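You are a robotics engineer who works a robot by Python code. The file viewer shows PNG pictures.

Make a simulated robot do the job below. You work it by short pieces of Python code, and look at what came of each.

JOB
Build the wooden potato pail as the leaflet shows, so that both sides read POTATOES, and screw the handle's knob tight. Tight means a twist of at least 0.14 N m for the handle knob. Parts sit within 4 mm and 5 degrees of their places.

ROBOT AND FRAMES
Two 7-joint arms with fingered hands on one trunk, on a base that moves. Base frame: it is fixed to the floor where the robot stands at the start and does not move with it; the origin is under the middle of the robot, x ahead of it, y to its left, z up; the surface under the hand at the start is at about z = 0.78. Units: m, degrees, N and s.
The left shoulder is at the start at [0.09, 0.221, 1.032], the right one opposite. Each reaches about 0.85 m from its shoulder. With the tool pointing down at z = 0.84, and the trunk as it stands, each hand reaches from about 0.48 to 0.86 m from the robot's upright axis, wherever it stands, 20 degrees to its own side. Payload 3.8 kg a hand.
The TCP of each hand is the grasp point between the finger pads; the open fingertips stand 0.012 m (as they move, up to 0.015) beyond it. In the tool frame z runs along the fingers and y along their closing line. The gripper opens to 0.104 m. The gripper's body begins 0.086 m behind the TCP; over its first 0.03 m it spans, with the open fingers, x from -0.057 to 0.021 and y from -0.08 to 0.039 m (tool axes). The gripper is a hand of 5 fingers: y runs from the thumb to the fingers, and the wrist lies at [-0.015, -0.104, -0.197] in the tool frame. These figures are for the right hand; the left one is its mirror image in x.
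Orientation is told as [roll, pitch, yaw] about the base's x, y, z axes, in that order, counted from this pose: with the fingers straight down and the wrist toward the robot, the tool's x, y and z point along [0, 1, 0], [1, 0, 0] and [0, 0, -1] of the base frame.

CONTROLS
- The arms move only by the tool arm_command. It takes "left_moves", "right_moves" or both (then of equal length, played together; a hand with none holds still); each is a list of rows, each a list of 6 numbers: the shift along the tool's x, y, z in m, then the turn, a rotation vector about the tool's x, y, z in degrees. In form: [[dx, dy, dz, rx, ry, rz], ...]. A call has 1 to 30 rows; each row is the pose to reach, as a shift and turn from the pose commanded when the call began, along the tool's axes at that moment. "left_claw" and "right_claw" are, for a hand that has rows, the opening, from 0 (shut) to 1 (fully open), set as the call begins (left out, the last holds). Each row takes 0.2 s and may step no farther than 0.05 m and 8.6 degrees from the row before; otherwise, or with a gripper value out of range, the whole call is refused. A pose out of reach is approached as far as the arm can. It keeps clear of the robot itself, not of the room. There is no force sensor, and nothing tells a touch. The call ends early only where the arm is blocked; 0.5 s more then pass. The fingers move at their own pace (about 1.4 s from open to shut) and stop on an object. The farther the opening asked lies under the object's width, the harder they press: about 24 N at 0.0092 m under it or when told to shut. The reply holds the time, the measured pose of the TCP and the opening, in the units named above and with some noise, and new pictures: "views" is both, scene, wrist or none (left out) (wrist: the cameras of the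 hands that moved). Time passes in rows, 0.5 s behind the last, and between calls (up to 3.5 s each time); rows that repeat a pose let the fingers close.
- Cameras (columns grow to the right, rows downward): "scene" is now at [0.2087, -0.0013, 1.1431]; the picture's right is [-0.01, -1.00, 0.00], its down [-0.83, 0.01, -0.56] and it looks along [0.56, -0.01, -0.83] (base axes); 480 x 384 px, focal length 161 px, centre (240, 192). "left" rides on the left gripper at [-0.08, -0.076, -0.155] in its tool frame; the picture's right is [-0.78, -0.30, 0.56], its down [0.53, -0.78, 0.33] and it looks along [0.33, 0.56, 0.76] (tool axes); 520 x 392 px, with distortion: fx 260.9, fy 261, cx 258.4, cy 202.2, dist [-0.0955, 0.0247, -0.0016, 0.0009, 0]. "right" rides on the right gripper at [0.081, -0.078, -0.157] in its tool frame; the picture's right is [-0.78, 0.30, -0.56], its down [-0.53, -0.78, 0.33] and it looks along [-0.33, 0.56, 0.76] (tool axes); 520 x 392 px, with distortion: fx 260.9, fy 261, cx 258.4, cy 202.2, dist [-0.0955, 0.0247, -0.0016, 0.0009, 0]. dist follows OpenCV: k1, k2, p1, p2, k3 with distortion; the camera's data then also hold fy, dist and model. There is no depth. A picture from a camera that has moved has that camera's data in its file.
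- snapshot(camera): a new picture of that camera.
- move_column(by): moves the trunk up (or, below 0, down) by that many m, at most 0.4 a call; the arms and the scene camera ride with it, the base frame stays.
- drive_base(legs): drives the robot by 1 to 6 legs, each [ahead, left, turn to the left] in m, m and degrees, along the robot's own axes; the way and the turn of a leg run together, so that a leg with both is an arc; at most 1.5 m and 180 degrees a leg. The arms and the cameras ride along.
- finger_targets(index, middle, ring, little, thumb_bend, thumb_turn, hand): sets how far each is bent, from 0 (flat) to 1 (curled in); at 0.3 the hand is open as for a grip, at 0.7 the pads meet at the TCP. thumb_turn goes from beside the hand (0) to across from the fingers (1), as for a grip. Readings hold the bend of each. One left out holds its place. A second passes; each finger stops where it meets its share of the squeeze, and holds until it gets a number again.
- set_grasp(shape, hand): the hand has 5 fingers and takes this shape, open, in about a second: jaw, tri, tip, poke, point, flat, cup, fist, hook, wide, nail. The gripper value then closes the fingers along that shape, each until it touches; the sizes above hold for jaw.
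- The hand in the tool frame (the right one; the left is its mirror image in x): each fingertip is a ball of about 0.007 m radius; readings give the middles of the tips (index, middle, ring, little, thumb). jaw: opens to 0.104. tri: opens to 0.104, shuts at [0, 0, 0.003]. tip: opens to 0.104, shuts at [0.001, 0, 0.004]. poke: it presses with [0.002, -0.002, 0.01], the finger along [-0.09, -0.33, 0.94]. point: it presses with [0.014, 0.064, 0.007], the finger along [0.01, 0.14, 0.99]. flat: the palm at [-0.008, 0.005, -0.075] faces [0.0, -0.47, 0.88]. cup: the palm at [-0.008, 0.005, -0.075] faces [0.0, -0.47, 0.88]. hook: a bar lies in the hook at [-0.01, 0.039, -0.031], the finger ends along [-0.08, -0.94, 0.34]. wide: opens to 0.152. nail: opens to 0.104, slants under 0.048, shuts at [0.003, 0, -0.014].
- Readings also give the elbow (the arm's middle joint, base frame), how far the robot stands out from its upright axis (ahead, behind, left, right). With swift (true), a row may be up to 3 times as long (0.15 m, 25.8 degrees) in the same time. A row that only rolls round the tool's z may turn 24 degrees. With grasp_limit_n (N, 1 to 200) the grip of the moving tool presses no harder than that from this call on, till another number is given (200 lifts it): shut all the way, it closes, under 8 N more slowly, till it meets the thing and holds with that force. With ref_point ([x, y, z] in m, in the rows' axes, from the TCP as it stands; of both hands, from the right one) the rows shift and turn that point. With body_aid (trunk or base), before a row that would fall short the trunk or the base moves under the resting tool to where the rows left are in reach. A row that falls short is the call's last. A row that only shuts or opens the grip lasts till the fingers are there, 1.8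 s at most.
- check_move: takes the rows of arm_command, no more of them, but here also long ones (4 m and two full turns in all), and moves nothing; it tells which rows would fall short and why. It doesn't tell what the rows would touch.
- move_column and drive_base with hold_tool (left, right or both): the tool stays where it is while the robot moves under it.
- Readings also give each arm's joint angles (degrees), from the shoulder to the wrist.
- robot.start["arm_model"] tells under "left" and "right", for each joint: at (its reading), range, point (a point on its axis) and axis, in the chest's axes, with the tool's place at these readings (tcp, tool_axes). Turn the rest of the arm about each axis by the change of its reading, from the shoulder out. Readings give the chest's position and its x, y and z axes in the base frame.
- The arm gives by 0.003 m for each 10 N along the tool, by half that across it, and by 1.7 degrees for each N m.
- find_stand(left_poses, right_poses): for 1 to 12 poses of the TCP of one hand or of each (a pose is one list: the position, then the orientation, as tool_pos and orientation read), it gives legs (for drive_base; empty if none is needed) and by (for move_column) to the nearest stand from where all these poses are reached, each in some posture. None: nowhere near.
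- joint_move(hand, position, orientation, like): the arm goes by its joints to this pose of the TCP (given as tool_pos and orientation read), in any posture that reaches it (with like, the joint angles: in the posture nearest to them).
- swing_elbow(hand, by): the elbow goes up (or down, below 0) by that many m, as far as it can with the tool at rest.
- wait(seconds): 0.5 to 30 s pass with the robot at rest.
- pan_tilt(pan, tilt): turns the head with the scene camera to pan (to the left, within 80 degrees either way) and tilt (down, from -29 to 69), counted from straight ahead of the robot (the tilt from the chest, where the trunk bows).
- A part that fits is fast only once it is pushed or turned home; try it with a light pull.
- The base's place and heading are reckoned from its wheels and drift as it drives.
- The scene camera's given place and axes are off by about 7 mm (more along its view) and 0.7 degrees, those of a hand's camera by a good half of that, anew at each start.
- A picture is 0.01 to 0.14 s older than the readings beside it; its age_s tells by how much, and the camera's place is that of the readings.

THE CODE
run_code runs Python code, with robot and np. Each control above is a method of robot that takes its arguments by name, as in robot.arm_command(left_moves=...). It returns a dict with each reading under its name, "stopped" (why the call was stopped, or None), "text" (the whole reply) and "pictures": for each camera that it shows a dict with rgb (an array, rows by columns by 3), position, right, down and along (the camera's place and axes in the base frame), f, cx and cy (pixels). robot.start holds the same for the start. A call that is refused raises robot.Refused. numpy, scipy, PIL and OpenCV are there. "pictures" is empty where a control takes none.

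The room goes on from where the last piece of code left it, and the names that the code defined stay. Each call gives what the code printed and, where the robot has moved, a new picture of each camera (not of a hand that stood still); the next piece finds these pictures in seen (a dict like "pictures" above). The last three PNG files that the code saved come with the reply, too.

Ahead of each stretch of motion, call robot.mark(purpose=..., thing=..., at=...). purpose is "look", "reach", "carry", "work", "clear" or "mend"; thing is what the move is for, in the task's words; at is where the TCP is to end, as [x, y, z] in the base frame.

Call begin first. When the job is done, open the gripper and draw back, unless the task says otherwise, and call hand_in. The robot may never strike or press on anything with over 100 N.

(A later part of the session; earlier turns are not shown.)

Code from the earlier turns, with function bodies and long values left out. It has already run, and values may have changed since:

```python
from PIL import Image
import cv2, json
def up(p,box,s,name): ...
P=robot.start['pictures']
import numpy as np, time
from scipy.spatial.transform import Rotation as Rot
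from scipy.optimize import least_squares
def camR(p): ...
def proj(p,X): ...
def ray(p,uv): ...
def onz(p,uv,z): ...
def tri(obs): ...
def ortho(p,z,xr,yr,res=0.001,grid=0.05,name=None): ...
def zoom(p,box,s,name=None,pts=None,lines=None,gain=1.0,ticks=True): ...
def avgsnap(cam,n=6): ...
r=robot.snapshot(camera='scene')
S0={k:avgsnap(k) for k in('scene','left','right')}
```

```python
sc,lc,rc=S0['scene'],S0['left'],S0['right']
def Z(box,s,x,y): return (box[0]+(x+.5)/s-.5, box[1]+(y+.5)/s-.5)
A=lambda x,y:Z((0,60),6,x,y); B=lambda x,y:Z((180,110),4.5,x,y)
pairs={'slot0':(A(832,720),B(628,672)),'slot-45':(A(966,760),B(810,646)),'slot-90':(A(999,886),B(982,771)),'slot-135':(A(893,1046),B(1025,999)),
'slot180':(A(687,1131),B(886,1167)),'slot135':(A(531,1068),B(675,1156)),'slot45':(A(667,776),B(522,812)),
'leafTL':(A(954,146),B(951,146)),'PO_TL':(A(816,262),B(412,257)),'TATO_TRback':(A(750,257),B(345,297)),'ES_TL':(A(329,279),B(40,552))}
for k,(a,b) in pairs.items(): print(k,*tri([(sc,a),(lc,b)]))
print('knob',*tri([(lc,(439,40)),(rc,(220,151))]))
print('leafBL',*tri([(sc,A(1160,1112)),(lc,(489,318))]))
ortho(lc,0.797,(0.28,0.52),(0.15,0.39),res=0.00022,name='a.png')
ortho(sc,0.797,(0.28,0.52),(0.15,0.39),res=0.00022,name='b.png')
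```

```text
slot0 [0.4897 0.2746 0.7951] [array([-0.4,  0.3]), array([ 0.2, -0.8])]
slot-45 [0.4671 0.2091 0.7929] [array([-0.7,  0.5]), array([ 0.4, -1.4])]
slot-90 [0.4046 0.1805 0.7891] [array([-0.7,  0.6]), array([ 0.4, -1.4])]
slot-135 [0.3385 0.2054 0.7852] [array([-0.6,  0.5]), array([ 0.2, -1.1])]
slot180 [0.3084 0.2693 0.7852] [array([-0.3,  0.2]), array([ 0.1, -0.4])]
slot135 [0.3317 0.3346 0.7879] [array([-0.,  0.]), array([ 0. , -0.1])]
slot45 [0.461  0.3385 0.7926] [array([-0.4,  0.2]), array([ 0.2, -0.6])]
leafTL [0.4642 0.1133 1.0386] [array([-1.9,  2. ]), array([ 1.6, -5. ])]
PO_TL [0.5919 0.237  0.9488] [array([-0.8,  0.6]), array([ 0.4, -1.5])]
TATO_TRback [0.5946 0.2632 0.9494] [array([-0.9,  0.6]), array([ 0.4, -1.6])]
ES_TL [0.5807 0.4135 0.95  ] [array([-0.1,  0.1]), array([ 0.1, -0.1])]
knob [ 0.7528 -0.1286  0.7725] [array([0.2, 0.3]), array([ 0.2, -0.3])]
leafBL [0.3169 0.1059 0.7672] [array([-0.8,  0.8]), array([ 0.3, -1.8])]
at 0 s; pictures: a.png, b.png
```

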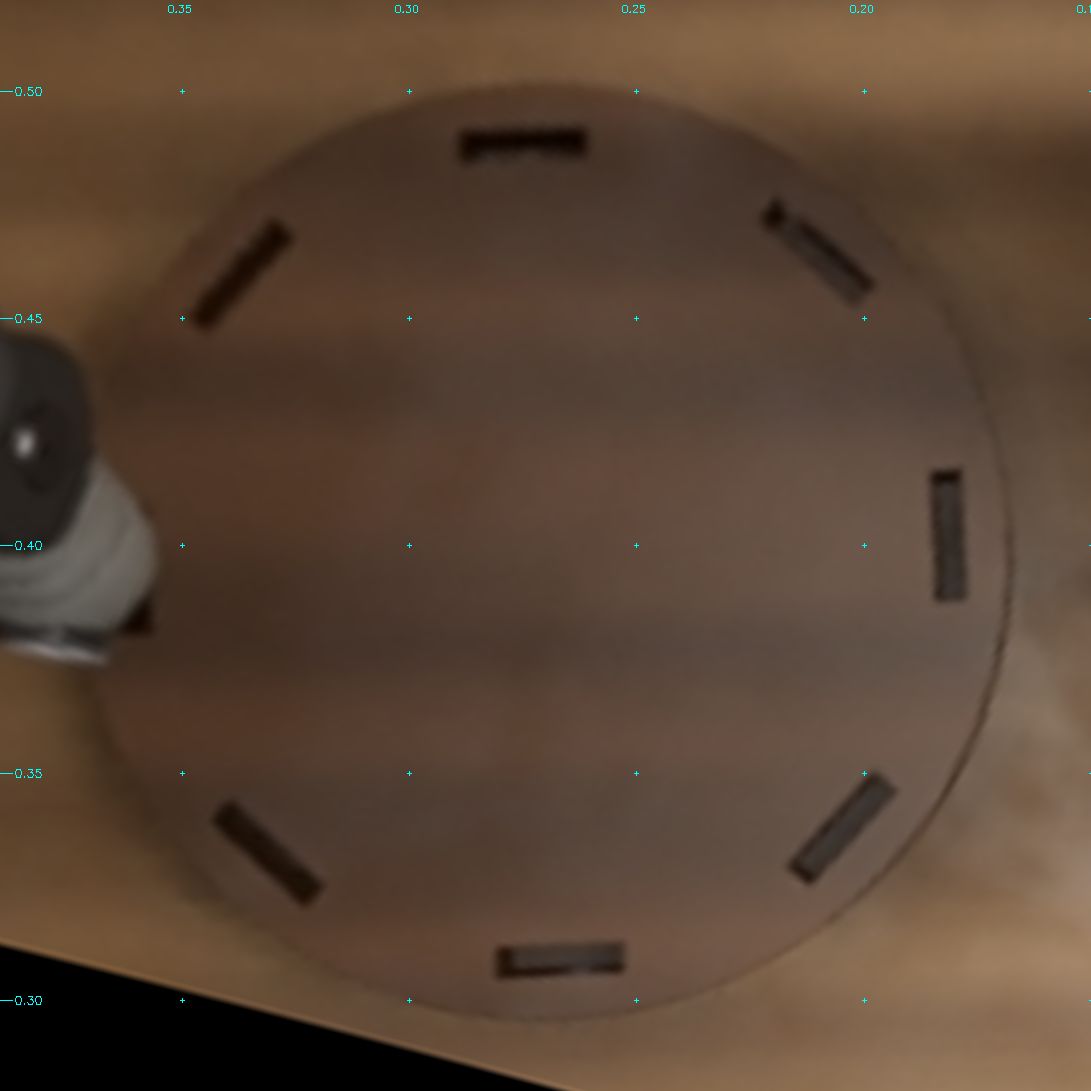

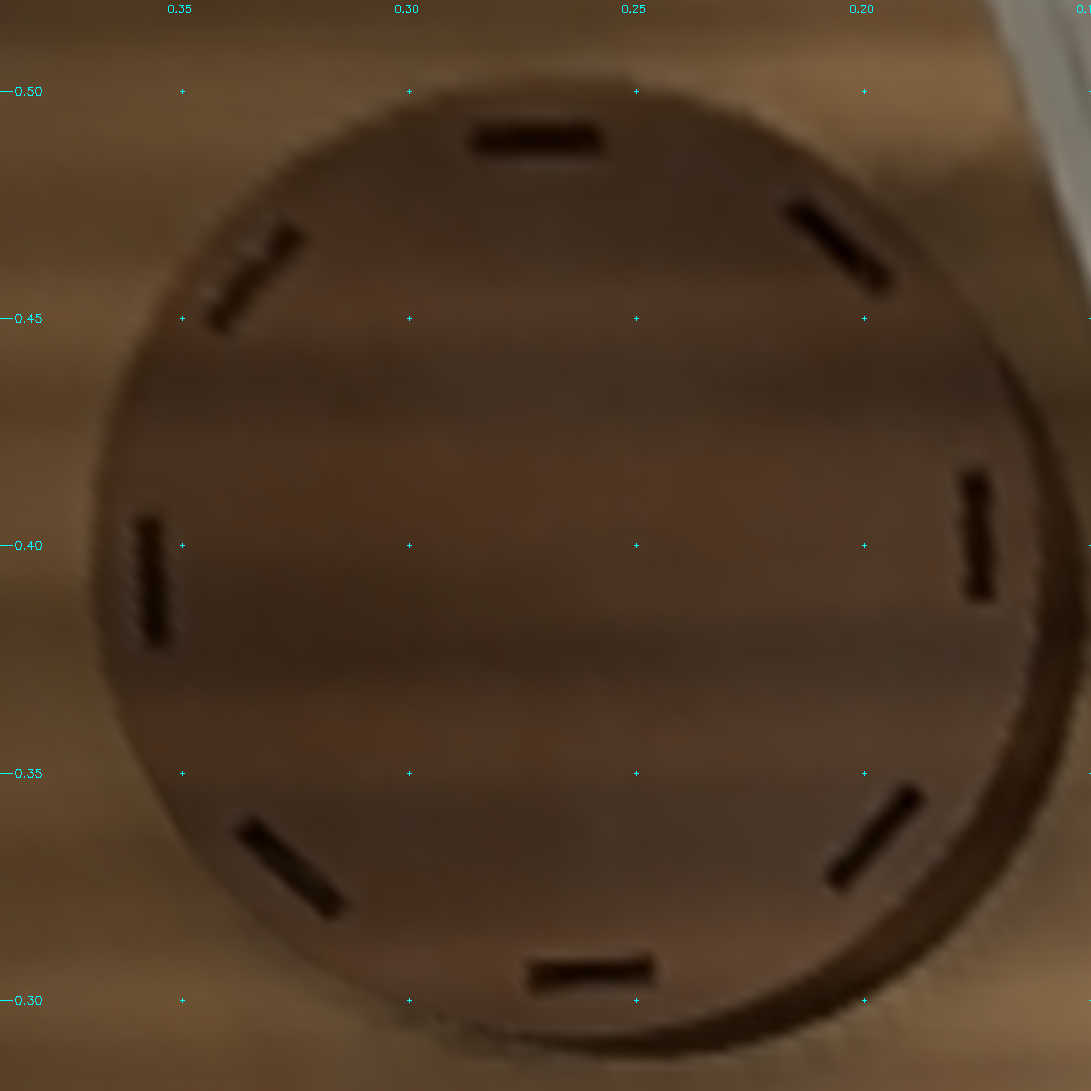

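```python
AM=robot.start['arm_model']
R0=np.array([[0,1,0],[1,0,0],[0,0,-1]],float).T
def rpy2R(o): return Rot.from_euler('xyz',o,degrees=True).as_matrix()@R0
def R2rpy(R): return Rot.from_matrix(R@R0.T).as_euler('xyz',degrees=True)
def Rz(a): return Rot.from_euler('z',a,degrees=True).as_matrix()
def Rx(a): return Rot.from_euler('x',a,degrees=True).as_matrix()
def Ry(a): return Rot.from_euler('y',a,degrees=True).as_matrix()
def rodr(a,t):
    K=np.array([[0,-a[2],a[1]],[a[2],0,-a[0]],[-a[1],a[0],0]]);return np.eye(3)+np.sin(t)*K+(1-np.cos(t))*K@K
AMn={h:dict(at=np.array(m['at']),ax=np.array([np.array(a)/np.linalg.norm(a) for a in m['axis']]),pt=np.array(m['point']),tcp=np.array(m['tcp']),Rt=Rot.from_matrix(np.array(m['tool_axes']).T).as_matrix(),rg=np.array(m['range'])) for h,m in AM.items()}
def fk(h,q,ch,full=False):
    m=AMn[h];R=ch[1].copy();t=ch[0].copy();pts=[];axs=[]
    for i in range(7):
        pts.append(R@m['pt'][i]+t);axs.append(R@m['ax'][i])
        Ri=rodr(m['ax'][i],np.radians(q[i]-m['at'][i]))
        t=t+R@(m['pt'][i]-Ri@m['pt'][i]);R=R@Ri
    p=R@m['tcp']+t;Rt=R@m['Rt']
    return (p,Rt,np.array(pts),np.array(axs)) if full else (p,Rt)
def chest(r): return (np.array(r['chest position'],float),np.array(r['chest axes'],float).T)
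CH0=chest(robot.start)
print(fk('left',robot.start['left_joint angles'],CH0,True))
def ik(h,p,R,ch,q0,it=100,marg=3,pull=0.0):
    m=AMn[h];lo=m['rg'][:,0]+marg;hi=m['rg'][:,1]-marg;q=np.clip(np.array(q0,float),lo,hi);mid=(lo+hi)/2
    for k in range(it):
        pp,RR,pts,axs=fk(h,q,ch,True)
        e=np.r_[p-pp,0.25*Rot.from_matrix(R@RR.T).as_rotvec()]
        if np.linalg.norm(e)<3e-4 and (k>8 or not pull): return q,np.linalg.norm(e)
        J=np.vstack([np.cross(axs,pp-pts).T,0.25*axs.T])
        free=np.ones(7,bool)
        for _ in range(3):
            Jf=J*free;Jp=Jf.T@np.linalg.inv(Jf@Jf.T+1e-4*np.eye(6));dq=Jp@e
            if pull and k<it//2:
                u=(q-mid)/((hi-lo)/2);dq=dq+((np.eye(7)-Jp@Jf)@(-pull*u**5))*free
            bad=((q<=lo+1e-6)&(dq<0))|((q>=hi-1e-6)&(dq>0))
            if not (bad&free).any():break
            free&=~bad
        s=np.abs(dq).max()
        if s>0.3:dq*=0.3/s
        q=np.clip(q+np.degrees(dq),lo,hi)
    return q,np.linalg.norm(e)
rng=np.random.default_rng(0)
def iks(h,p,R,ch,n=12):
    m=AMn[h];out=[]
    for i in range(n):
        q,e=ik(h,np.array(p,float),R,ch,rng.uniform(m['rg'][:,0],m['rg'][:,1]),it=50)
        if e<1e-3: out.append(q)
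    return out
C=np.array([0.399,0.270])
t0=time.time()
for dz in(0,0.15,0.3):
  ch=(CH0[0]+[0,0,dz],CH0[1])
  for h in('left','right'):
    s=''
    for d in range(-180,180,45):
        phi=np.radians(183+d);p=[*(C+0.09*np.array([np.cos(phi),np.sin(phi)])),0.93]
        s+=f' {d}:{len(iks(h,p,rpy2R([0,0,3+d]),ch))}'
    print(dz,h,s)
print(time.time()-t0)
```

```text
(array([0.4254, 0.2356, 1.073 ]), array([[-0.    ,  1.    , -0.    ],
       [ 1.    ,  0.    ,  0.0005],
       [ 0.0005, -0.    , -1.    ]]), array([[0.091 , 0.1526, 1.033 ],
       [0.091 , 0.2216, 1.033 ],
       [0.1316, 0.2991, 1.0281],
       [0.243 , 0.4726, 1.0399],
       [0.2821, 0.4128, 1.1222],
       [0.3208, 0.2505, 1.2703],
       [0.354 , 0.2506, 1.2263]]), array([[ 0.    , -1.    ,  0.    ],
       [ 0.1201,  0.    ,  0.9928],
       [-0.463 , -0.8846,  0.056 ],
       [ 0.683 , -0.3964, -0.6134],
       [-0.1737,  0.7276, -0.6636],
       [-0.6419, -0.5946, -0.4841],
       [-0.6018, -0.0005,  0.7986]]))
0 left  -180:3 -135:5 -90:4 -45:6 0:0 45:0 90:5 135:2
0 right  -180:0 -135:0 -90:0 -45:0 0:0 45:4 90:4 135:2
0.15 left  -180:3 -135:8 -90:5 -45:0 0:0 45:0 90:4 135:9
0.15 right  -180:0 -135:0 -90:0 -45:0 0:0 45:0 90:4 135:2
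0.3 left  -180:7 -135:10 -90:9 -45:10 0:0 45:5 90:5 135:1
0.3 right  -180:0 -135:0 -90:0 -45:0 0:0 45:2 90:5 135:0
19.095396518707275
at 0 s; pictures: none, as the robot has not moved
```

```python
LOG=[]   # all pictures with their robot state
def brief(r):
    for k in('stopped','t','left_tool_pos','left_orientation','left_opening','left_joint angles','right_tool_pos','right_orientation','right_opening','right_joint angles','trunk travel left (down, up)','robot x, y, heading','chest position','head pan, tilt'):
        if k in r: print(k,r[k],end=' | ')
    print()
ST=robot.start
def grab(tag,cams=('scene','left','right'),n=4):
    out={}
    for c in cams:
        p=avgsnap(c,n);p['cam']=c;p['tag']=tag;p['st']={k:v for k,v in ST.items() if k not in('pictures','text','arm_model')};out[c]=p;LOG.append(p)
    return out
for c,p in S0.items(): p['cam']=c;p['tag']='start';p['st']={k:v for k,v in ST.items() if k not in('pictures','text','arm_model')};LOG.append(p)
robot.mark(purpose='look',thing='parts behind the leaflet',at=[0.42,0.24,1.29])
ST=robot.move_column(by=0.22);print(ST['text'])
S1=grab('up')
zoom(S1['scene'],(0,0,480,384),3,'a.png',gain=1.2)
```

```text
t: 3.2
left_tool_pos: [0.4251, 0.2356, 1.2897]
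left_orientation: [0.0, 0.2, -0.1]
left_opening: 0.1036
left_shape: jaw
left_bend: [0.3, 0.3, 0.3, 0.3, 0.3, 0.97]
left_fingertips: [[-0.0067, 0.058, 0.0034], [0.011, 0.0586, 0.0038], [0.0285, 0.0595, 0.0003], [0.0428, 0.0563, -0.0189], [0.0001, -0.0591, 0.0016]]
left_joint angles: [77.7, 53.6, -31.5, 117.9, 70.1, -113.6, 45.3]
left_elbow: [0.2065, 0.4454, 1.2518]
right_tool_pos: [0.462, -0.1479, 1.2675]
right_orientation: [0.0, 0.2, -0.1]
right_opening: 0.1037
right_shape: jaw
right_bend: [0.3, 0.3, 0.3, 0.3, 0.3, 0.97]
right_fingertips: [[0.0061, 0.0573, 0.0027], [-0.0113, 0.0587, 0.0042], [-0.0282, 0.0591, -0.0002], [-0.0434, 0.0572, -0.019], [-0.0003, -0.0591, 0.0018]]
right_joint angles: [80.3, 38.4, -41.4, 112.8, 59.2, -113.7, 51.7]
right_elbow: [0.2565, -0.387, 1.2477]
trunk travel left (down, up): [-0.345, 0.111]
robot x, y, heading: [-0.0002, -0.0001, -0.2]
stands out: [0.539, 0.316, 0.527, 0.465]
chest position: [-0.0187, 0.0006, 1.2729]
chest axes: [[0.9994, 0.0, -0.0355], [0.0, 1.0, -0.0001], [0.0355, 0.0001, 0.9994]]
head pan, tilt: [-0.8, 39.3]
at 3 s; pictures: scene, right, left, a.png
```

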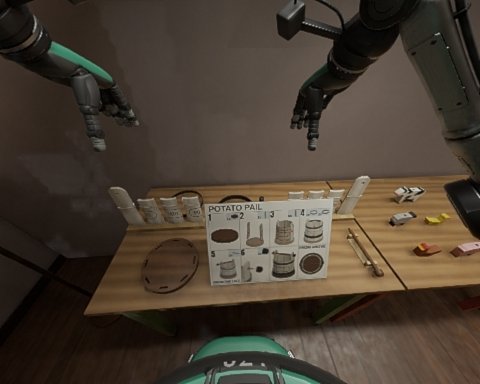

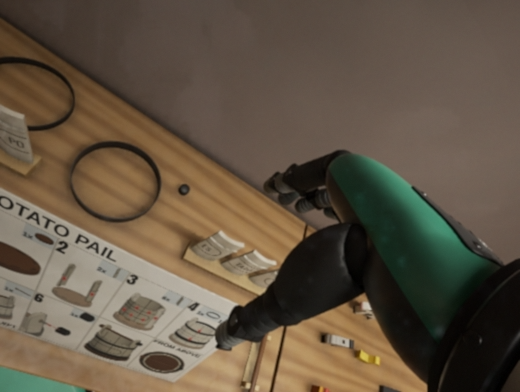

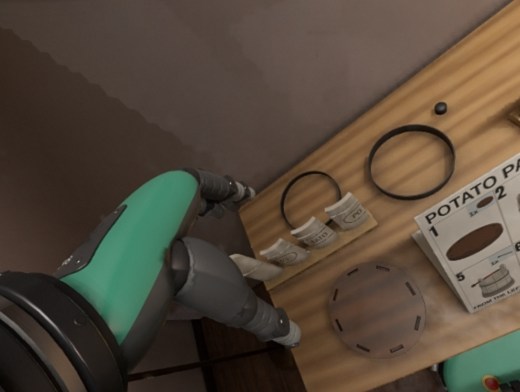

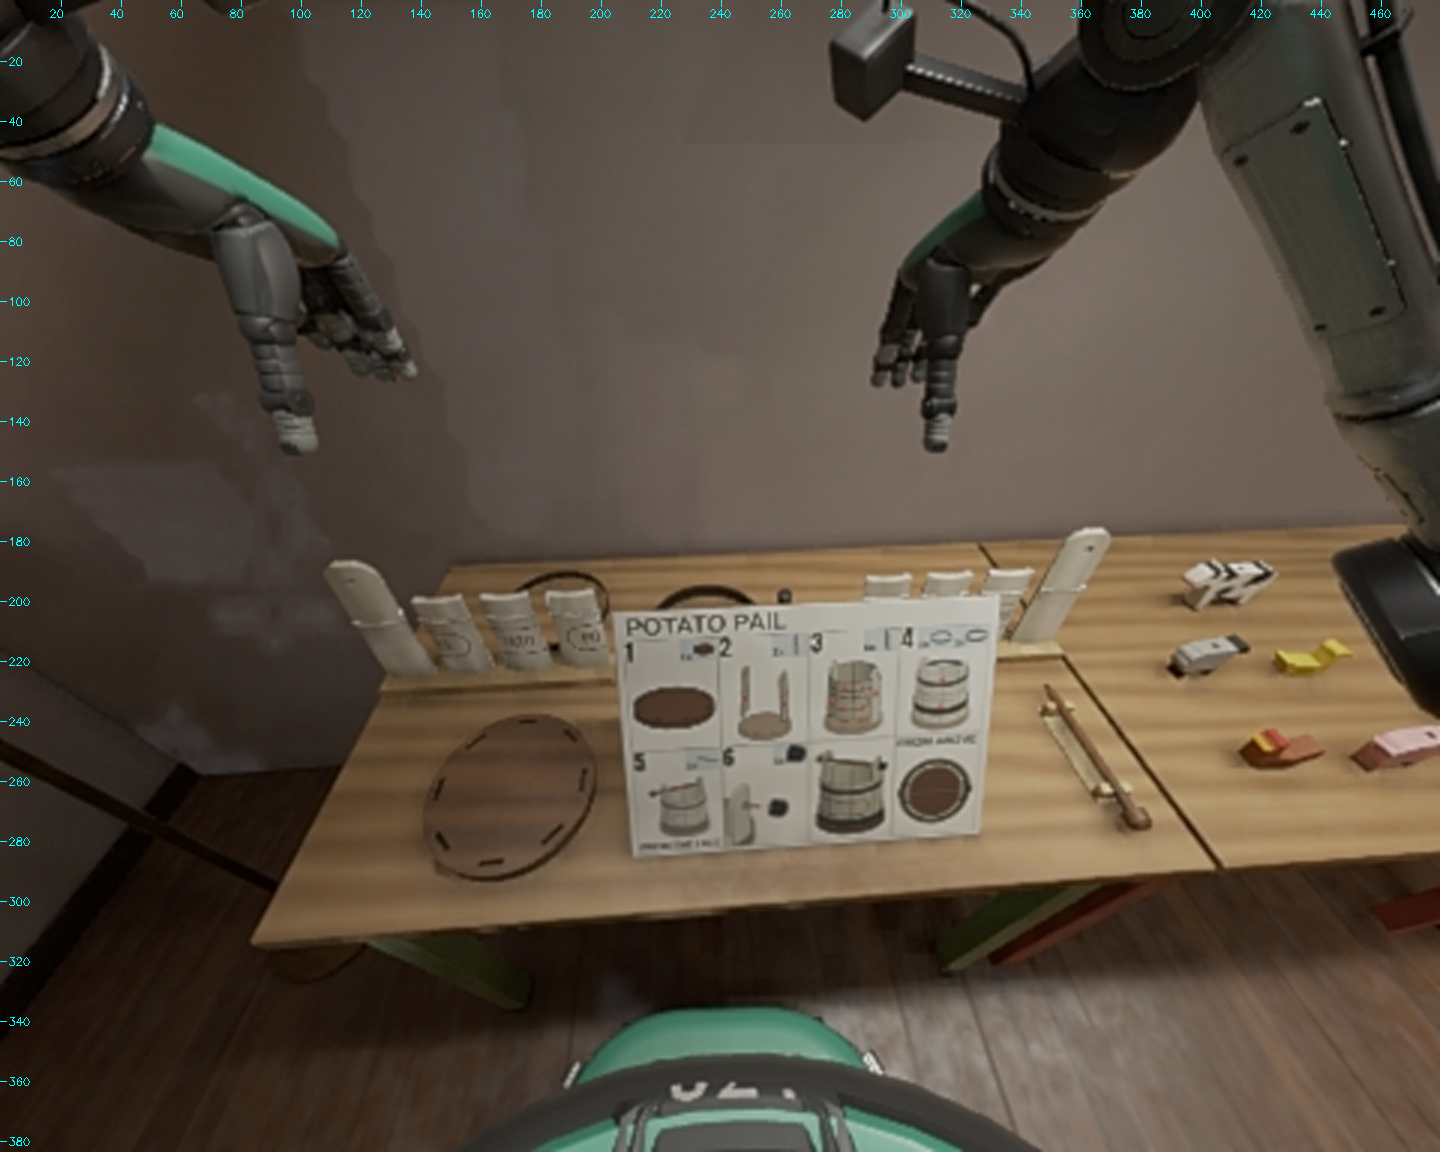

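```python
sc1,lc1,rc1=S1['scene'],S1['left'],S1['right']
a=zoom(sc1,(100,175,210,235),10,gain=1.2);b=zoom(sc1,(280,170,390,230),10,gain=1.2)
Image.fromarray(np.vstack([a,b])).save('a.png')
zoom(lc1,(215,160,395,310),7,'b.png',gain=1.3)
zoom(rc1,(160,170,320,392),6,'c.png',gain=1.3)
print(onz(sc1,[(105,320),(92,295),(62,255),(0,345)],0.0))
print(sc1['position'],sc1['along'])
```

```text
[[ 0.3746  0.9337  0.    ]
 [ 0.5299  1.1273  0.    ]
 [ 0.8585  1.6196  0.    ]
 [ 0.2565  1.524  -0.    ]]
[ 0.1076 -0.0012  1.4088] [ 0.7512 -0.0113 -0.6599]
at 3 s; pictures: a.png, b.png, c.png
```

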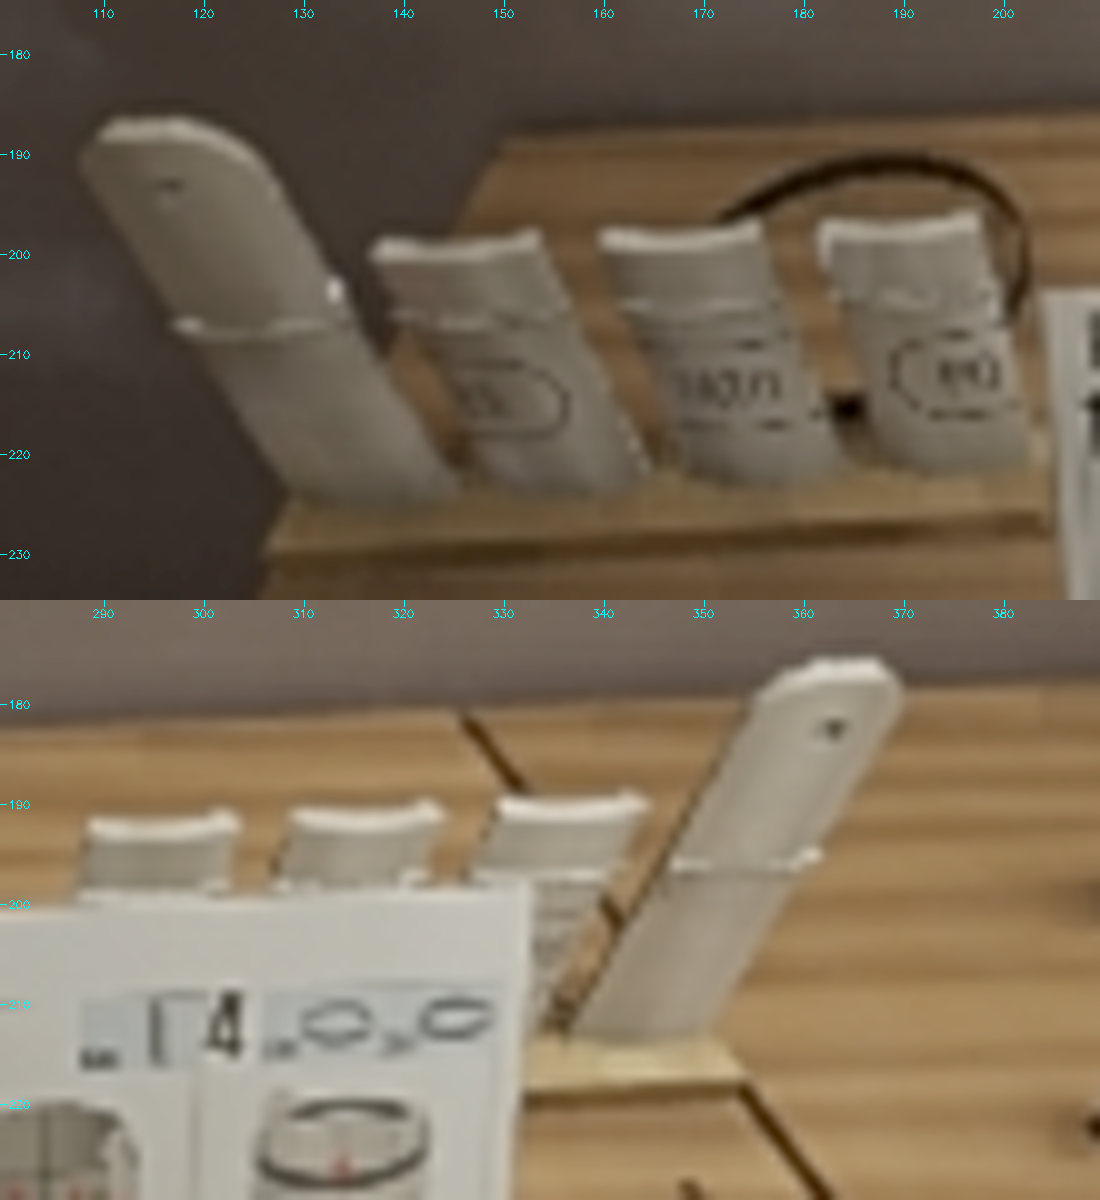

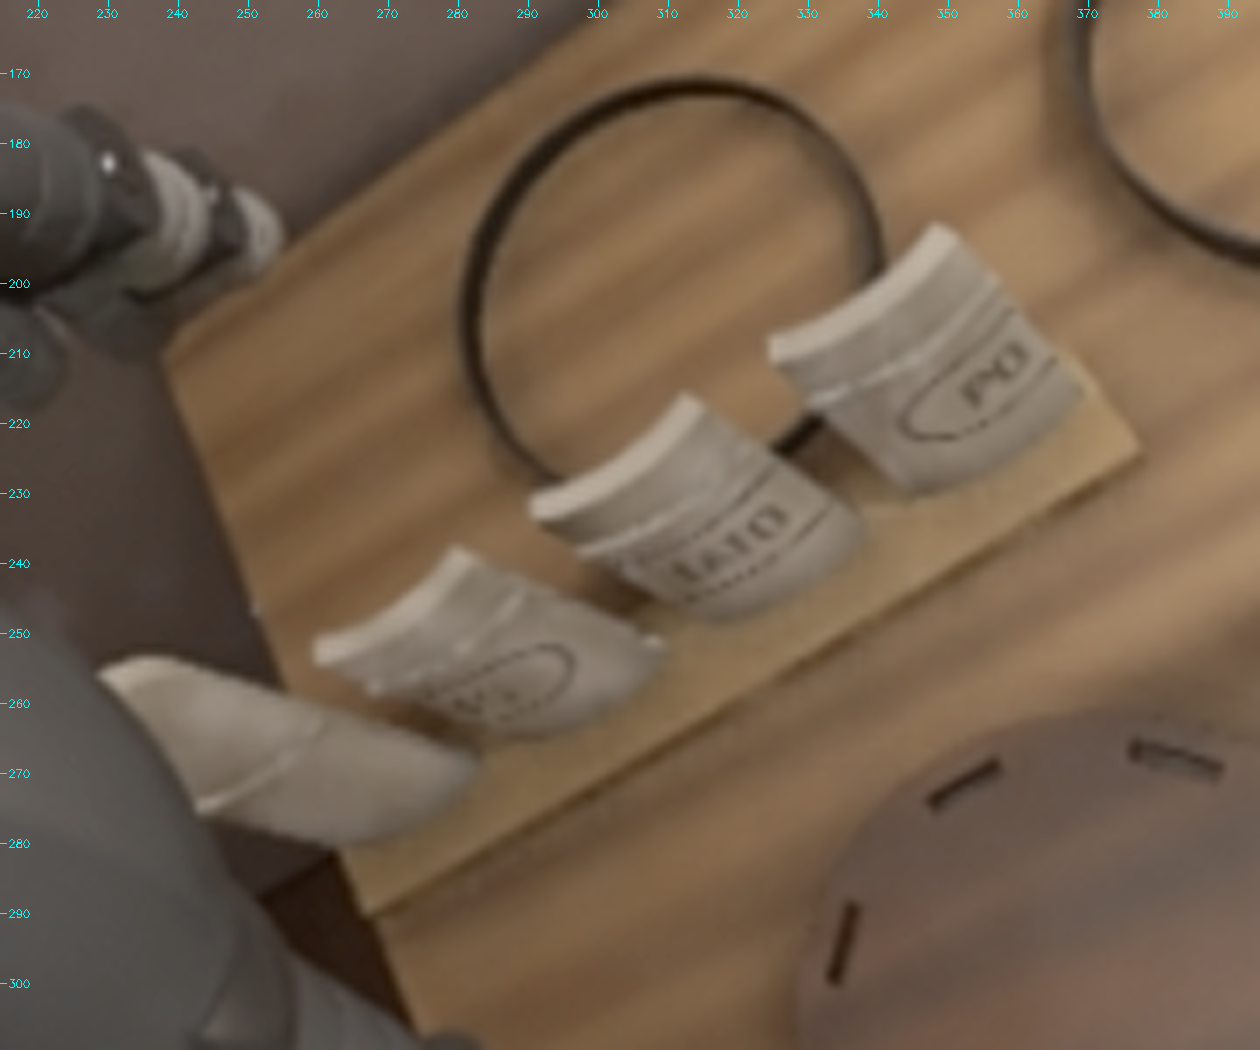

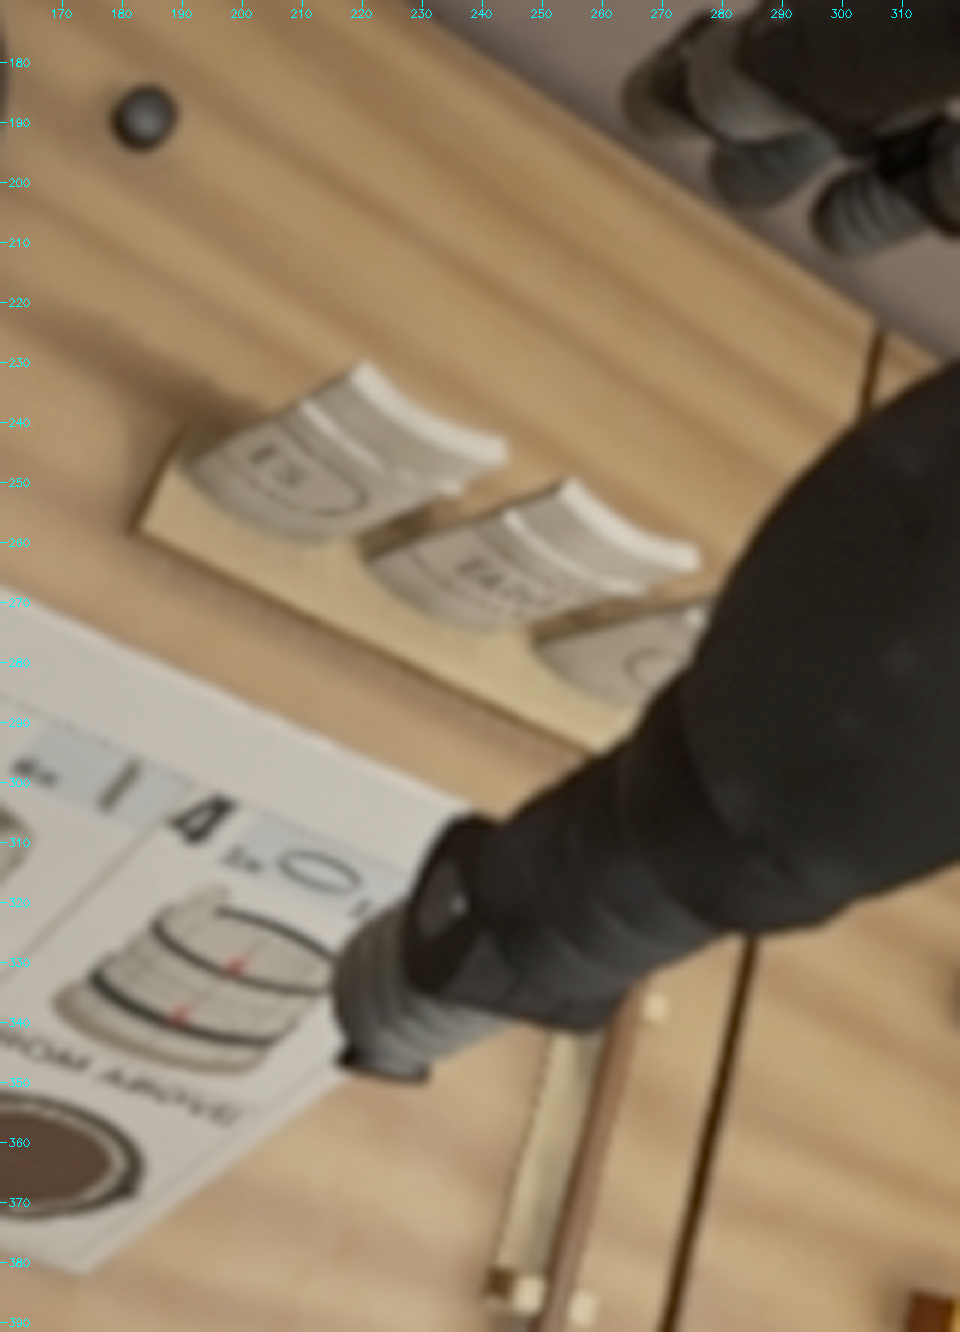

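```python
a=zoom(lc1,(320,90,520,370),4.5,'a.png',gain=1.3)
a=zoom(sc1,(75,195,215,320),8,'b.png',gain=1.3)
a=zoom(rc1,(0,40,200,392),3.6,'c.png',gain=1.3)
```

```text
at 3 s; pictures: a.png, b.png, c.png
```

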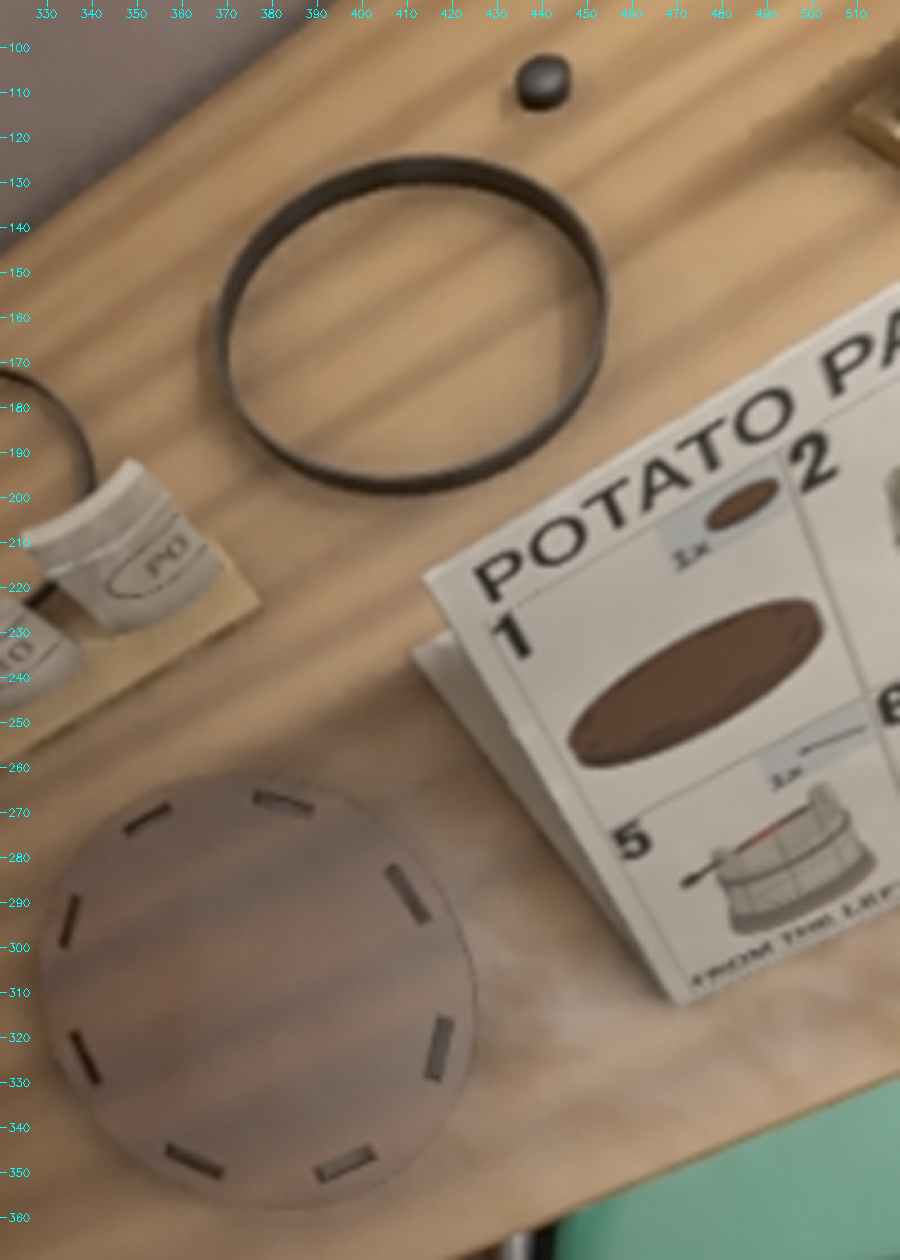

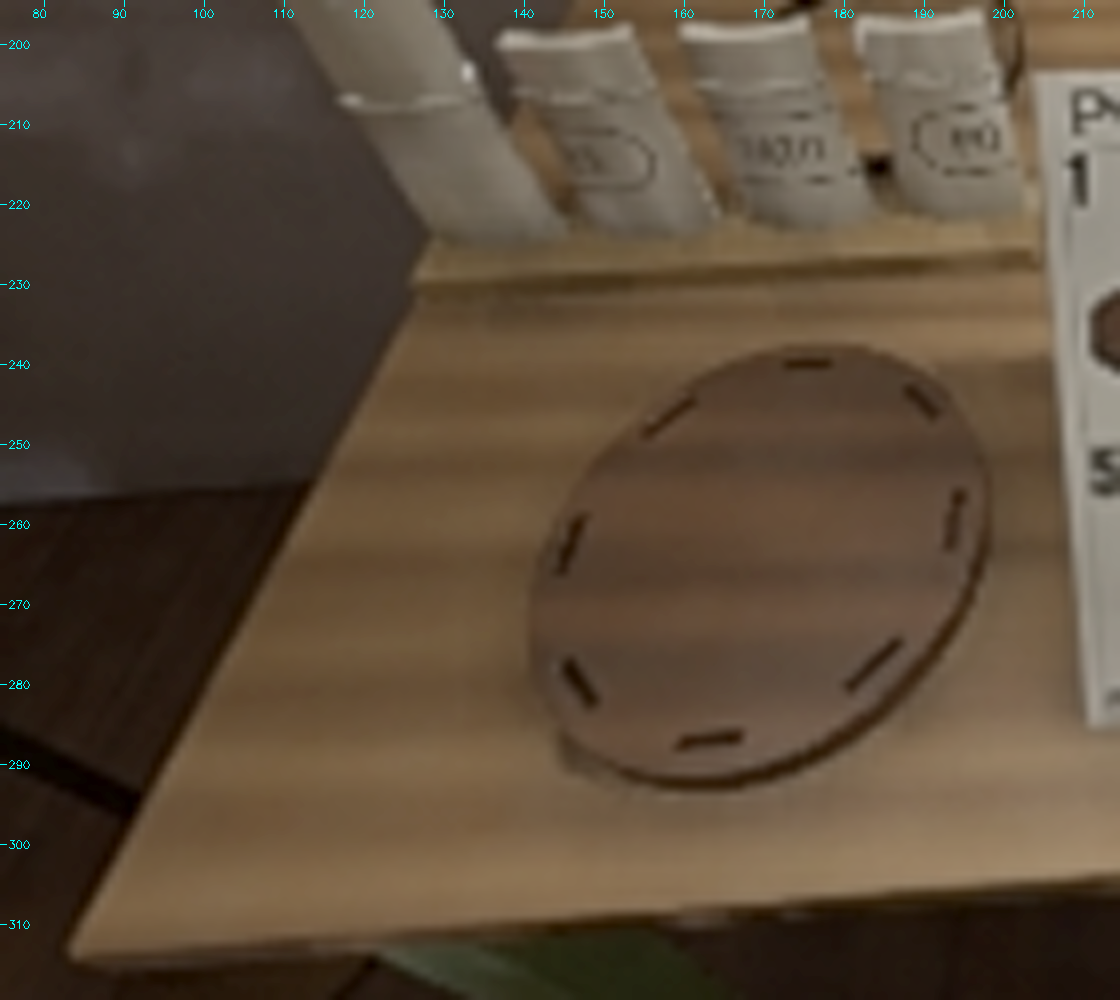

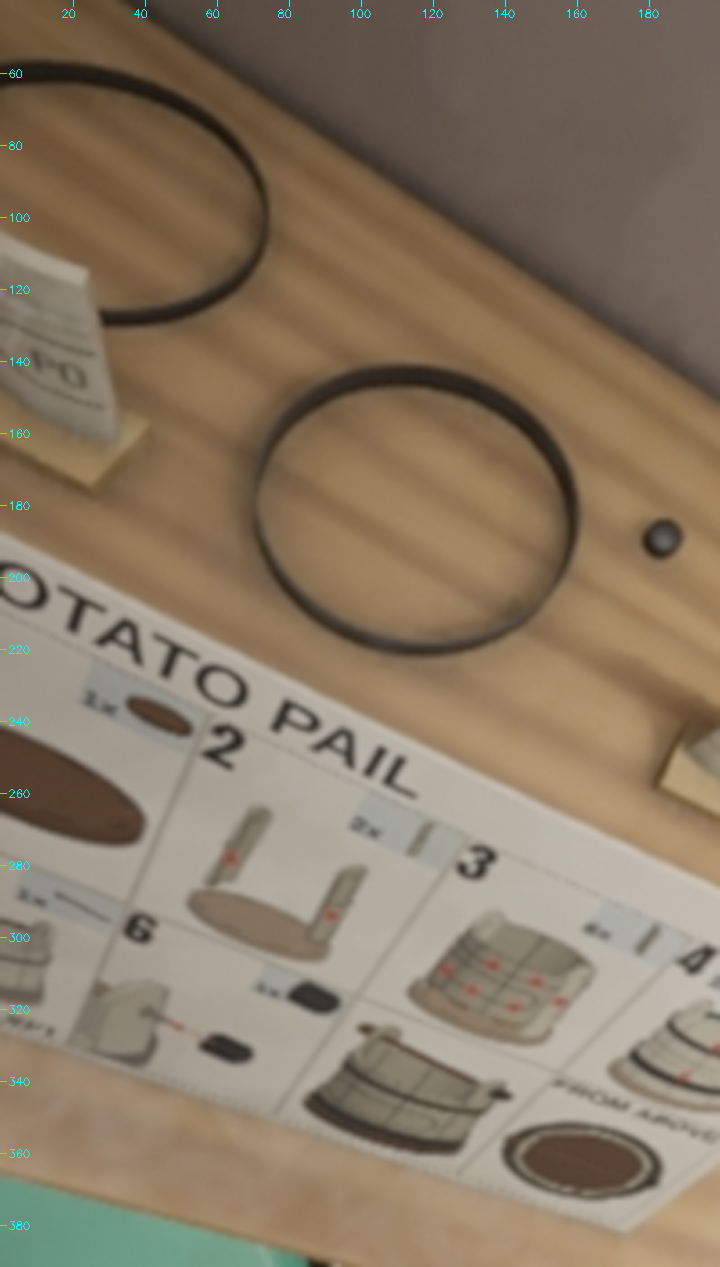

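```python
CAL={c:np.zeros(6) for c in('scene','left','right')}
def cal(p,c=None,extra=None):
    c=CAL[p['cam']] if c is None else c
    if extra is not None: c=c+extra
    R=camR(p);U,_,Vt=np.linalg.svd(R);R=U@Vt
    q=dict(p);q['position']=np.array(p['position'])+R.T@c[:3]
    R2=(R.T@Rot.from_rotvec(c[3:]).as_matrix()).T
    q['right'],q['down'],q['along']=R2
    return q
L1=lambda x,y:Z((320,90),4.5,x,y); C1=lambda x,y:Z((75,195),8,x,y); R1=lambda x,y:Z((0,40),3.6,x,y)
R0z=lambda x,y:Z((0,0),3.2,x,y); L0z=lambda x,y:Z((160,0),3.2,x,y); A4=lambda x,y:Z((150,65),4.5,x,y); S3=lambda x,y:Z((0,0),3,x,y)
slotobs={0:[(sc,A(832,720)),(lc,B(628,672)),(lc1,L1(147,820)),(sc1,C1(807,364))],
7:[(sc,A(966,760)),(lc,B(810,646)),(lc1,L1(283,803)),(sc1,C1(922,402))],
6:[(sc,A(999,886)),(lc,B(982,771)),(lc1,L1(408,894)),(sc1,C1(954,520))],
5:[(sc,A(893,1046)),(lc,B(1025,999)),(lc1,L1(440,1048)),(sc1,C1(874,665))],
4:[(sc,A(687,1131)),(lc,B(886,1167)),(lc1,L1(345,1164)),(sc1,C1(709,740))],
3:[(sc,A(531,1068)),(lc,B(675,1156)),(lc1,L1(194,1162)),(sc1,C1(580,683))],
2:[(sc,A(536,913)),(lc1,L1(86,1058)),(sc1,C1(571,544))],
1:[(sc,A(667,776)),(lc,B(522,812)),(lc1,L1(69,921)),(sc1,C1(669,418))]}
PT={'leafTL':[(sc,A(954,146)),(lc,B(951,146)),(lc1,L1(424,576)),(sc1,C1(1034,72))],
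'leafBL':[(sc,A(1160,1112)),(lc,L0z(1052,1018)),(lc1,L1(679,1007)),(sc1,C1(1089,725))],
'leafback':[(lc,B(994,435)),(lc1,L1(413,654))],
'leafBR':[(sc,A4(1025,760)),(rc1,R1(627,1231)),(sc1,S3(979,832))],
'leafTR':[(sc,Z((380,50),7,462,189)),(rc,R0z(1222,988)),(sc1,Z((280,170),10,531,285))],
'knob':[(lc,L0z(893,129)),(rc,R0z(705,483)),(lc1,L1(543,82)),(rc1,R1(662,538)),(sc1,S3(785,597))],
'rackL_FR':[(lc,B(785,372)),(lc1,L1(261,599)),(rc1,R1(93,488))],
'rackR_FL':[(rc1,Z((160,170),6,140,525))],
'PO_TRback':[(lc,B(561,125)),(lc1,Z((215,160),7,938,222)),(rc1,R1(88,268)),(sc1,Z((100,175),10,975,211))],
'TATO_TRback':[(sc,A(750,257)),(lc,B(345,297)),(lc1,Z((215,160),7,686,392)),(sc1,Z((100,175),10,757,221))],
'arrow2a':[(sc,A4(478,405)),(rc,R0z(173,807)),(rc1,R1(231,858)),(sc1,S3(744,700))],
'arrow2b':[(sc,A4(592,421)),(rc,R0z(335,906)),(rc1,R1(332,915))],
'arrow4a':[(sc,A4(1056,358)),(rc,R0z(896,1098)),(rc1,Z((160,170),6,236,965))],
'arrow4b':[(sc,A4(1026,441)),(rc,R0z(835,1141)),(rc1,Z((160,170),6,179,1016))],
'two':[(sc,A4(423,232)),(rc,R0z(158,586)),(rc1,R1(223,745)),(lc1,L1(812,461))],
'oneb':[(sc,A(1058,348)),(lc,L0z(866,545)),(lc1,L1(514,636))],
'tabFL':[(sc1,C1(66,955))],
}
PT={k:v for k,v in PT.items() if len(v)>1}
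names=list(PT);X0=np.array([tri(PT[k])[0] for k in names])
pics=[sc,lc,rc,sc1,lc1,rc1];pid={id(p):i for i,p in enumerate(pics)}
SIG={'scene':np.r_[.005,.005,.008,[np.radians(.5)]*3],'left':np.r_[.003,.003,.004,[np.radians(.3)]*3],'right':np.r_[.003,.003,.004,[np.radians(.3)]*3]}
def res(x):
    cs={c:x[6*i:6*i+6] for i,c in enumerate(CAL)};ex=x[18:18+36].reshape(6,6);d=x[54:59];X=x[59:].reshape(-1,3)
    cp=[cal(p,cs[p['cam']],ex[i]) for i,p in enumerate(pics)]
    r=[cs[c]/SIG[c] for c in cs]+[(ex/np.r_[[.0005]*3,[np.radians(.08)]*3]).ravel()]
    for k,ob in slotobs.items():
        a=np.radians(d[3]+45*k);Xs=np.array([d[0]+d[4]*np.cos(a),d[1]+d[4]*np.sin(a),d[2]])
        for p,uv in ob:r.append((proj(cp[pid[id(p)]],Xs)-uv)/0.25)
    for i,k in enumerate(names):
        for p,uv in PT[k]:r.append((proj(cp[pid[id(p)]],X[i])-uv)/0.6)
    return np.concatenate(r)
x0=np.r_[np.zeros(54),0.399,0.27,0.79,3,0.09,X0.ravel()]
s=least_squares(res,x0,loss='soft_l1',x_scale='jac');x=s.x
cov=np.linalg.inv(s.jac.T@s.jac);sd=np.sqrt(np.diag(cov))
for i,c in enumerate(CAL):CAL[c]=x[6*i:6*i+6].copy();print(c,x[6*i:6*i+3]*1000,np.degrees(x[6*i+3:6*i+6]),sd[6*i:6*i+3]*1000)
print('disc',x[54:59],sd[54:59]);print('rms',np.sqrt(np.mean(s.fun**2)))
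for i,k in enumerate(names):print(k,x[59+3*i:62+3*i],[tuple(np.round(proj(cal(p),x[59+3*i:62+3*i])-uv,1)) for p,uv in PT[k]])
```

```text
scene [-3.5907 -1.7977 -1.7182] [-0.9582  0.0243  0.275 ] [3.3267 2.8886 3.8762]
left [-0.9473 -4.5591 -8.4141] [-0.7463  0.3405  0.1497] [2.5917 3.5057 4.1078]
right [-3.1349  1.9842  3.9508] [ 0.0427  0.2089 -0.4054] [3.7467 2.7301 3.8957]
disc [0.3919 0.2681 0.7988 2.6439 0.0908] [0.0038 0.0034 0.0042 0.2828 0.0004]
rms 0.5973029310780426
leafTL [0.4611 0.1113 1.0406] [(np.float64(-0.0), np.float64(-0.0)), (np.float64(-0.1), np.float64(-0.6)), (np.float64(0.0), np.float64(0.6)), (np.float64(0.1), np.float64(0.5))]
leafBL [0.3093 0.1043 0.7832] [(np.float64(-0.0), np.float64(-0.0)), (np.float64(-0.1), np.float64(-0.2)), (np.float64(0.3), np.float64(0.2)), (np.float64(0.0), np.float64(0.1))]
leafback [0.4979 0.1133 0.7848] [(np.float64(-0.1), np.float64(-0.3)), (np.float64(0.2), np.float64(0.4))]
leafBR [ 0.3258 -0.3118  0.7899] [(np.float64(-0.0), np.float64(-0.1)), (np.float64(0.2), np.float64(0.3)), (np.float64(0.1), np.float64(0.2))]
leafTR [ 0.481  -0.3082  1.0396] [(np.float64(-2.1), np.float64(0.1)), (np.float64(0.9), np.float64(0.1)), (np.float64(-0.1), np.float64(-0.1))]
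knob [ 0.7406 -0.1264  0.7834] [(np.float64(-0.0), np.float64(-0.0)), (np.float64(0.0), np.float64(-0.5)), (np.float64(0.4), np.float64(0.1)), (np.float64(-0.1), np.float64(0.3)), (np.float64(0.1), np.float64(0.1))]
rackL_FR [0.5595 0.1627 0.7933] [(np.float64(0.2), np.float64(-0.4)), (np.float64(-0.0), np.float64(0.7)), (np.float64(0.2), np.float64(0.4))]
PO_TRback [0.5999 0.1744 0.9466] [(np.float64(-0.2), np.float64(-0.5)), (np.float64(-0.4), np.float64(0.2)), (np.float64(-0.1), np.float64(1.8)), (np.float64(0.1), np.float64(0.0))]
TATO_TRback [0.595  0.2643 0.9464] [(np.float64(-0.0), np.float64(0.0)), (np.float64(-0.1), np.float64(-0.4)), (np.float64(0.1), np.float64(0.4)), (np.float64(0.1), np.float64(0.2))]
arrow2a [ 0.4128 -0.0279  0.9514] [(np.float64(-0.5), np.float64(0.1)), (np.float64(-0.1), np.float64(-0.5)), (np.float64(0.3), np.float64(0.6)), (np.float64(0.2), np.float64(-0.5))]
arrow2b [ 0.4098 -0.073   0.9453] [(np.float64(0.0), np.float64(0.0)), (np.float64(-0.1), np.float64(-0.7)), (np.float64(0.1), np.float64(0.7))]
arrow4a [ 0.4251 -0.2521  0.9603] [(np.float64(1.4), np.float64(0.1)), (np.float64(-0.5), np.float64(-0.7)), (np.float64(0.2), np.float64(0.4))]
arrow4b [ 0.4084 -0.2527  0.9327] [(np.float64(1.5), np.float64(0.1)), (np.float64(-0.6), np.float64(-0.7)), (np.float64(0.2), np.float64(0.4))]
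two [ 0.4429 -0.0068  1.0027] [(np.float64(-0.6), np.float64(0.1)), (np.float64(-0.2), np.float64(-0.6)), (np.float64(0.4), np.float64(0.5)), (np.float64(0.4), np.float64(0.4))]
oneb [0.439  0.095  1.0039] [(np.float64(-0.1), np.float64(0.0)), (np.float64(-0.2), np.float64(-0.3)), (np.float64(0.6), np.float64(0.2))]
at 3 s; pictures: none, as the robot has not moved
```

```python
def cal(p,c=None,extra=None):
    c=np.array(CAL[p['cam']] if c is None else c,float)
    if extra is not None: c[:6]+=extra
    R=camR(p);U,_,Vt=np.linalg.svd(R);R=U@Vt
    q=dict(p);q['position']=np.array(p['position'])+R.T@c[:3]
    q['right'],q['down'],q['along']=(R.T@Rot.from_rotvec(c[3:6]).as_matrix()).T
    if len(c)>6:
        q['f']=p['f']*(1+c[6]);q['fy']=p.get('fy',p['f'])*(1+c[6])
        d=np.array(p['dist'] if p.get('dist') is not None else np.zeros(5),float);d[0]+=c[7];q['dist']=d
        q['cx']=p['cx']+c[8];q['cy']=p['cy']+c[9]
    return q
NC=10
def res(x):
    cs={c:x[NC*i:NC*i+NC] for i,c in enumerate(CAL)};o=3*NC;ex=x[o:o+36].reshape(6,6);d=x[o+36:o+41];X=x[o+41:].reshape(-1,3)
    cp=[cal(p,cs[p['cam']],ex[i]) for i,p in enumerate(pics)]
    r=[cs[c]/np.r_[SIG[c],0.01,0.01,2,2] for c in cs]+[(ex/np.r_[[.0005]*3,[np.radians(.08)]*3]).ravel()]
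    for k,ob in slotobs.items():
        a=np.radians(d[3]+45*k);Xs=np.array([d[0]+d[4]*np.cos(a),d[1]+d[4]*np.sin(a),d[2]])
        for p,uv in ob:r.append((proj(cp[pid[id(p)]],Xs)-uv)/0.25)
    for i,k in enumerate(names):
        for p,uv in PT[k]:r.append((proj(cp[pid[id(p)]],X[i])-uv)/0.5)
    n=names.index
    r.append([(X[n('leafBL'),2]-X[n('leafBR'),2])/.001,(X[n('leafTL'),2]-X[n('leafTR'),2])/.001])
    return np.concatenate(r)
x0=np.r_[np.zeros(3*NC+36),0.399,0.27,0.79,3,0.09,X0.ravel()]
s=least_squares(res,x0,x_scale='jac');x=s.x
cov=np.linalg.inv(s.jac.T@s.jac);sd=np.sqrt(np.diag(cov));o=3*NC+36
for i,c in enumerate(CAL):CAL[c]=v=x[NC*i:NC*i+NC].copy();print(c,v[:3]*1000,np.degrees(v[3:6]),v[6:],sd[NC*i+6:NC*i+10])
print('disc',x[o:o+5],sd[o:o+5]);print('rms',np.sqrt(np.mean(s.fun**2)))
for i,k in enumerate(names):X=x[o+5+3*i:o+8+3*i];print(k,X,np.round([proj(cal(p),X)-uv for p,uv in PT[k]],1).tolist())
```

```text
scene [-4.3793  0.0246 -1.7378] [-1.0397 -0.0793  0.3397] [-0.0058  0.004  -0.8047  0.7578] [0.0054 0.0025 0.6414 0.7677]
left [-1.763  -4.5741 -4.6738] [-0.3131  0.224   0.1752] [-0.0111 -0.0061 -0.2478 -1.9021] [0.0057 0.0031 1.1835 1.1867]
right [-3.4367  2.9787  3.773 ] [ 0.1787  0.3388 -0.2756] [ 0.0038 -0.0021 -0.0089 -0.5555] [0.0068 0.0064 1.371  1.3065]
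disc [0.3918 0.2694 0.7976 2.5934 0.0914] [0.0026 0.0026 0.0029 0.224  0.0005]
rms 0.5650466240955637
leafTL [0.4623 0.112  1.0392] [[0.3, 0.3], [0.3, -0.4], [-0.4, 0.3], [-0.0, 0.5]]
leafBL [0.3082 0.1046 0.7844] [[-0.2, -0.2], [0.5, 0.1], [-0.1, -0.1], [-0.2, -0.2]]
leafback [0.4982 0.1133 0.783 ] [[0.2, -0.1], [-0.1, 0.2]]
leafBR [ 0.3259 -0.3154  0.7848] [[-0.4, 0.1], [0.5, 0.8], [0.1, 0.4]]
leafTR [ 0.4805 -0.3097  1.0382] [[-0.8, -0.3], [0.7, 0.1], [-0.3, 0.2]]
knob [ 0.7373 -0.1279  0.7886] [[0.0, 0.0], [0.5, -0.7], [0.2, 0.2], [-0.3, 0.6], [0.1, -0.1]]
rackL_FR [0.5616 0.1631 0.7886] [[0.5, -0.2], [-0.3, 0.4], [-0.1, 0.5]]
PO_TRback [0.6017 0.1749 0.9451] [[0.2, -0.3], [-0.6, -0.0], [-0.4, 1.2], [0.1, 0.1]]
TATO_TRback [0.5966 0.2656 0.9455] [[-0.0, 0.2], [0.1, -0.3], [-0.1, 0.2], [0.0, 0.2]]
arrow2a [ 0.4131 -0.0286  0.95  ] [[-0.4, 0.2], [0.3, -0.7], [-0.0, 0.8], [0.1, -0.6]]
arrow2b [ 0.4102 -0.0738  0.9439] [[0.0, 0.1], [0.3, -0.9], [-0.2, 0.9]]
arrow4a [ 0.4254 -0.2534  0.9584] [[1.1, 0.2], [-0.6, -1.2], [0.0, 0.6]]
arrow4b [ 0.4088 -0.254   0.9305] [[1.1, 0.2], [-0.6, -1.2], [0.1, 0.6]]
two [ 0.443  -0.0075  1.002 ] [[-0.3, 0.1], [0.2, -0.8], [0.0, 0.7], [-0.1, 0.1]]
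oneb [0.4397 0.0957 1.0029] [[-0.0, 0.1], [0.2, -0.1], [0.1, -0.1]]
at 3 s; pictures: none, as the robot has not moved
```

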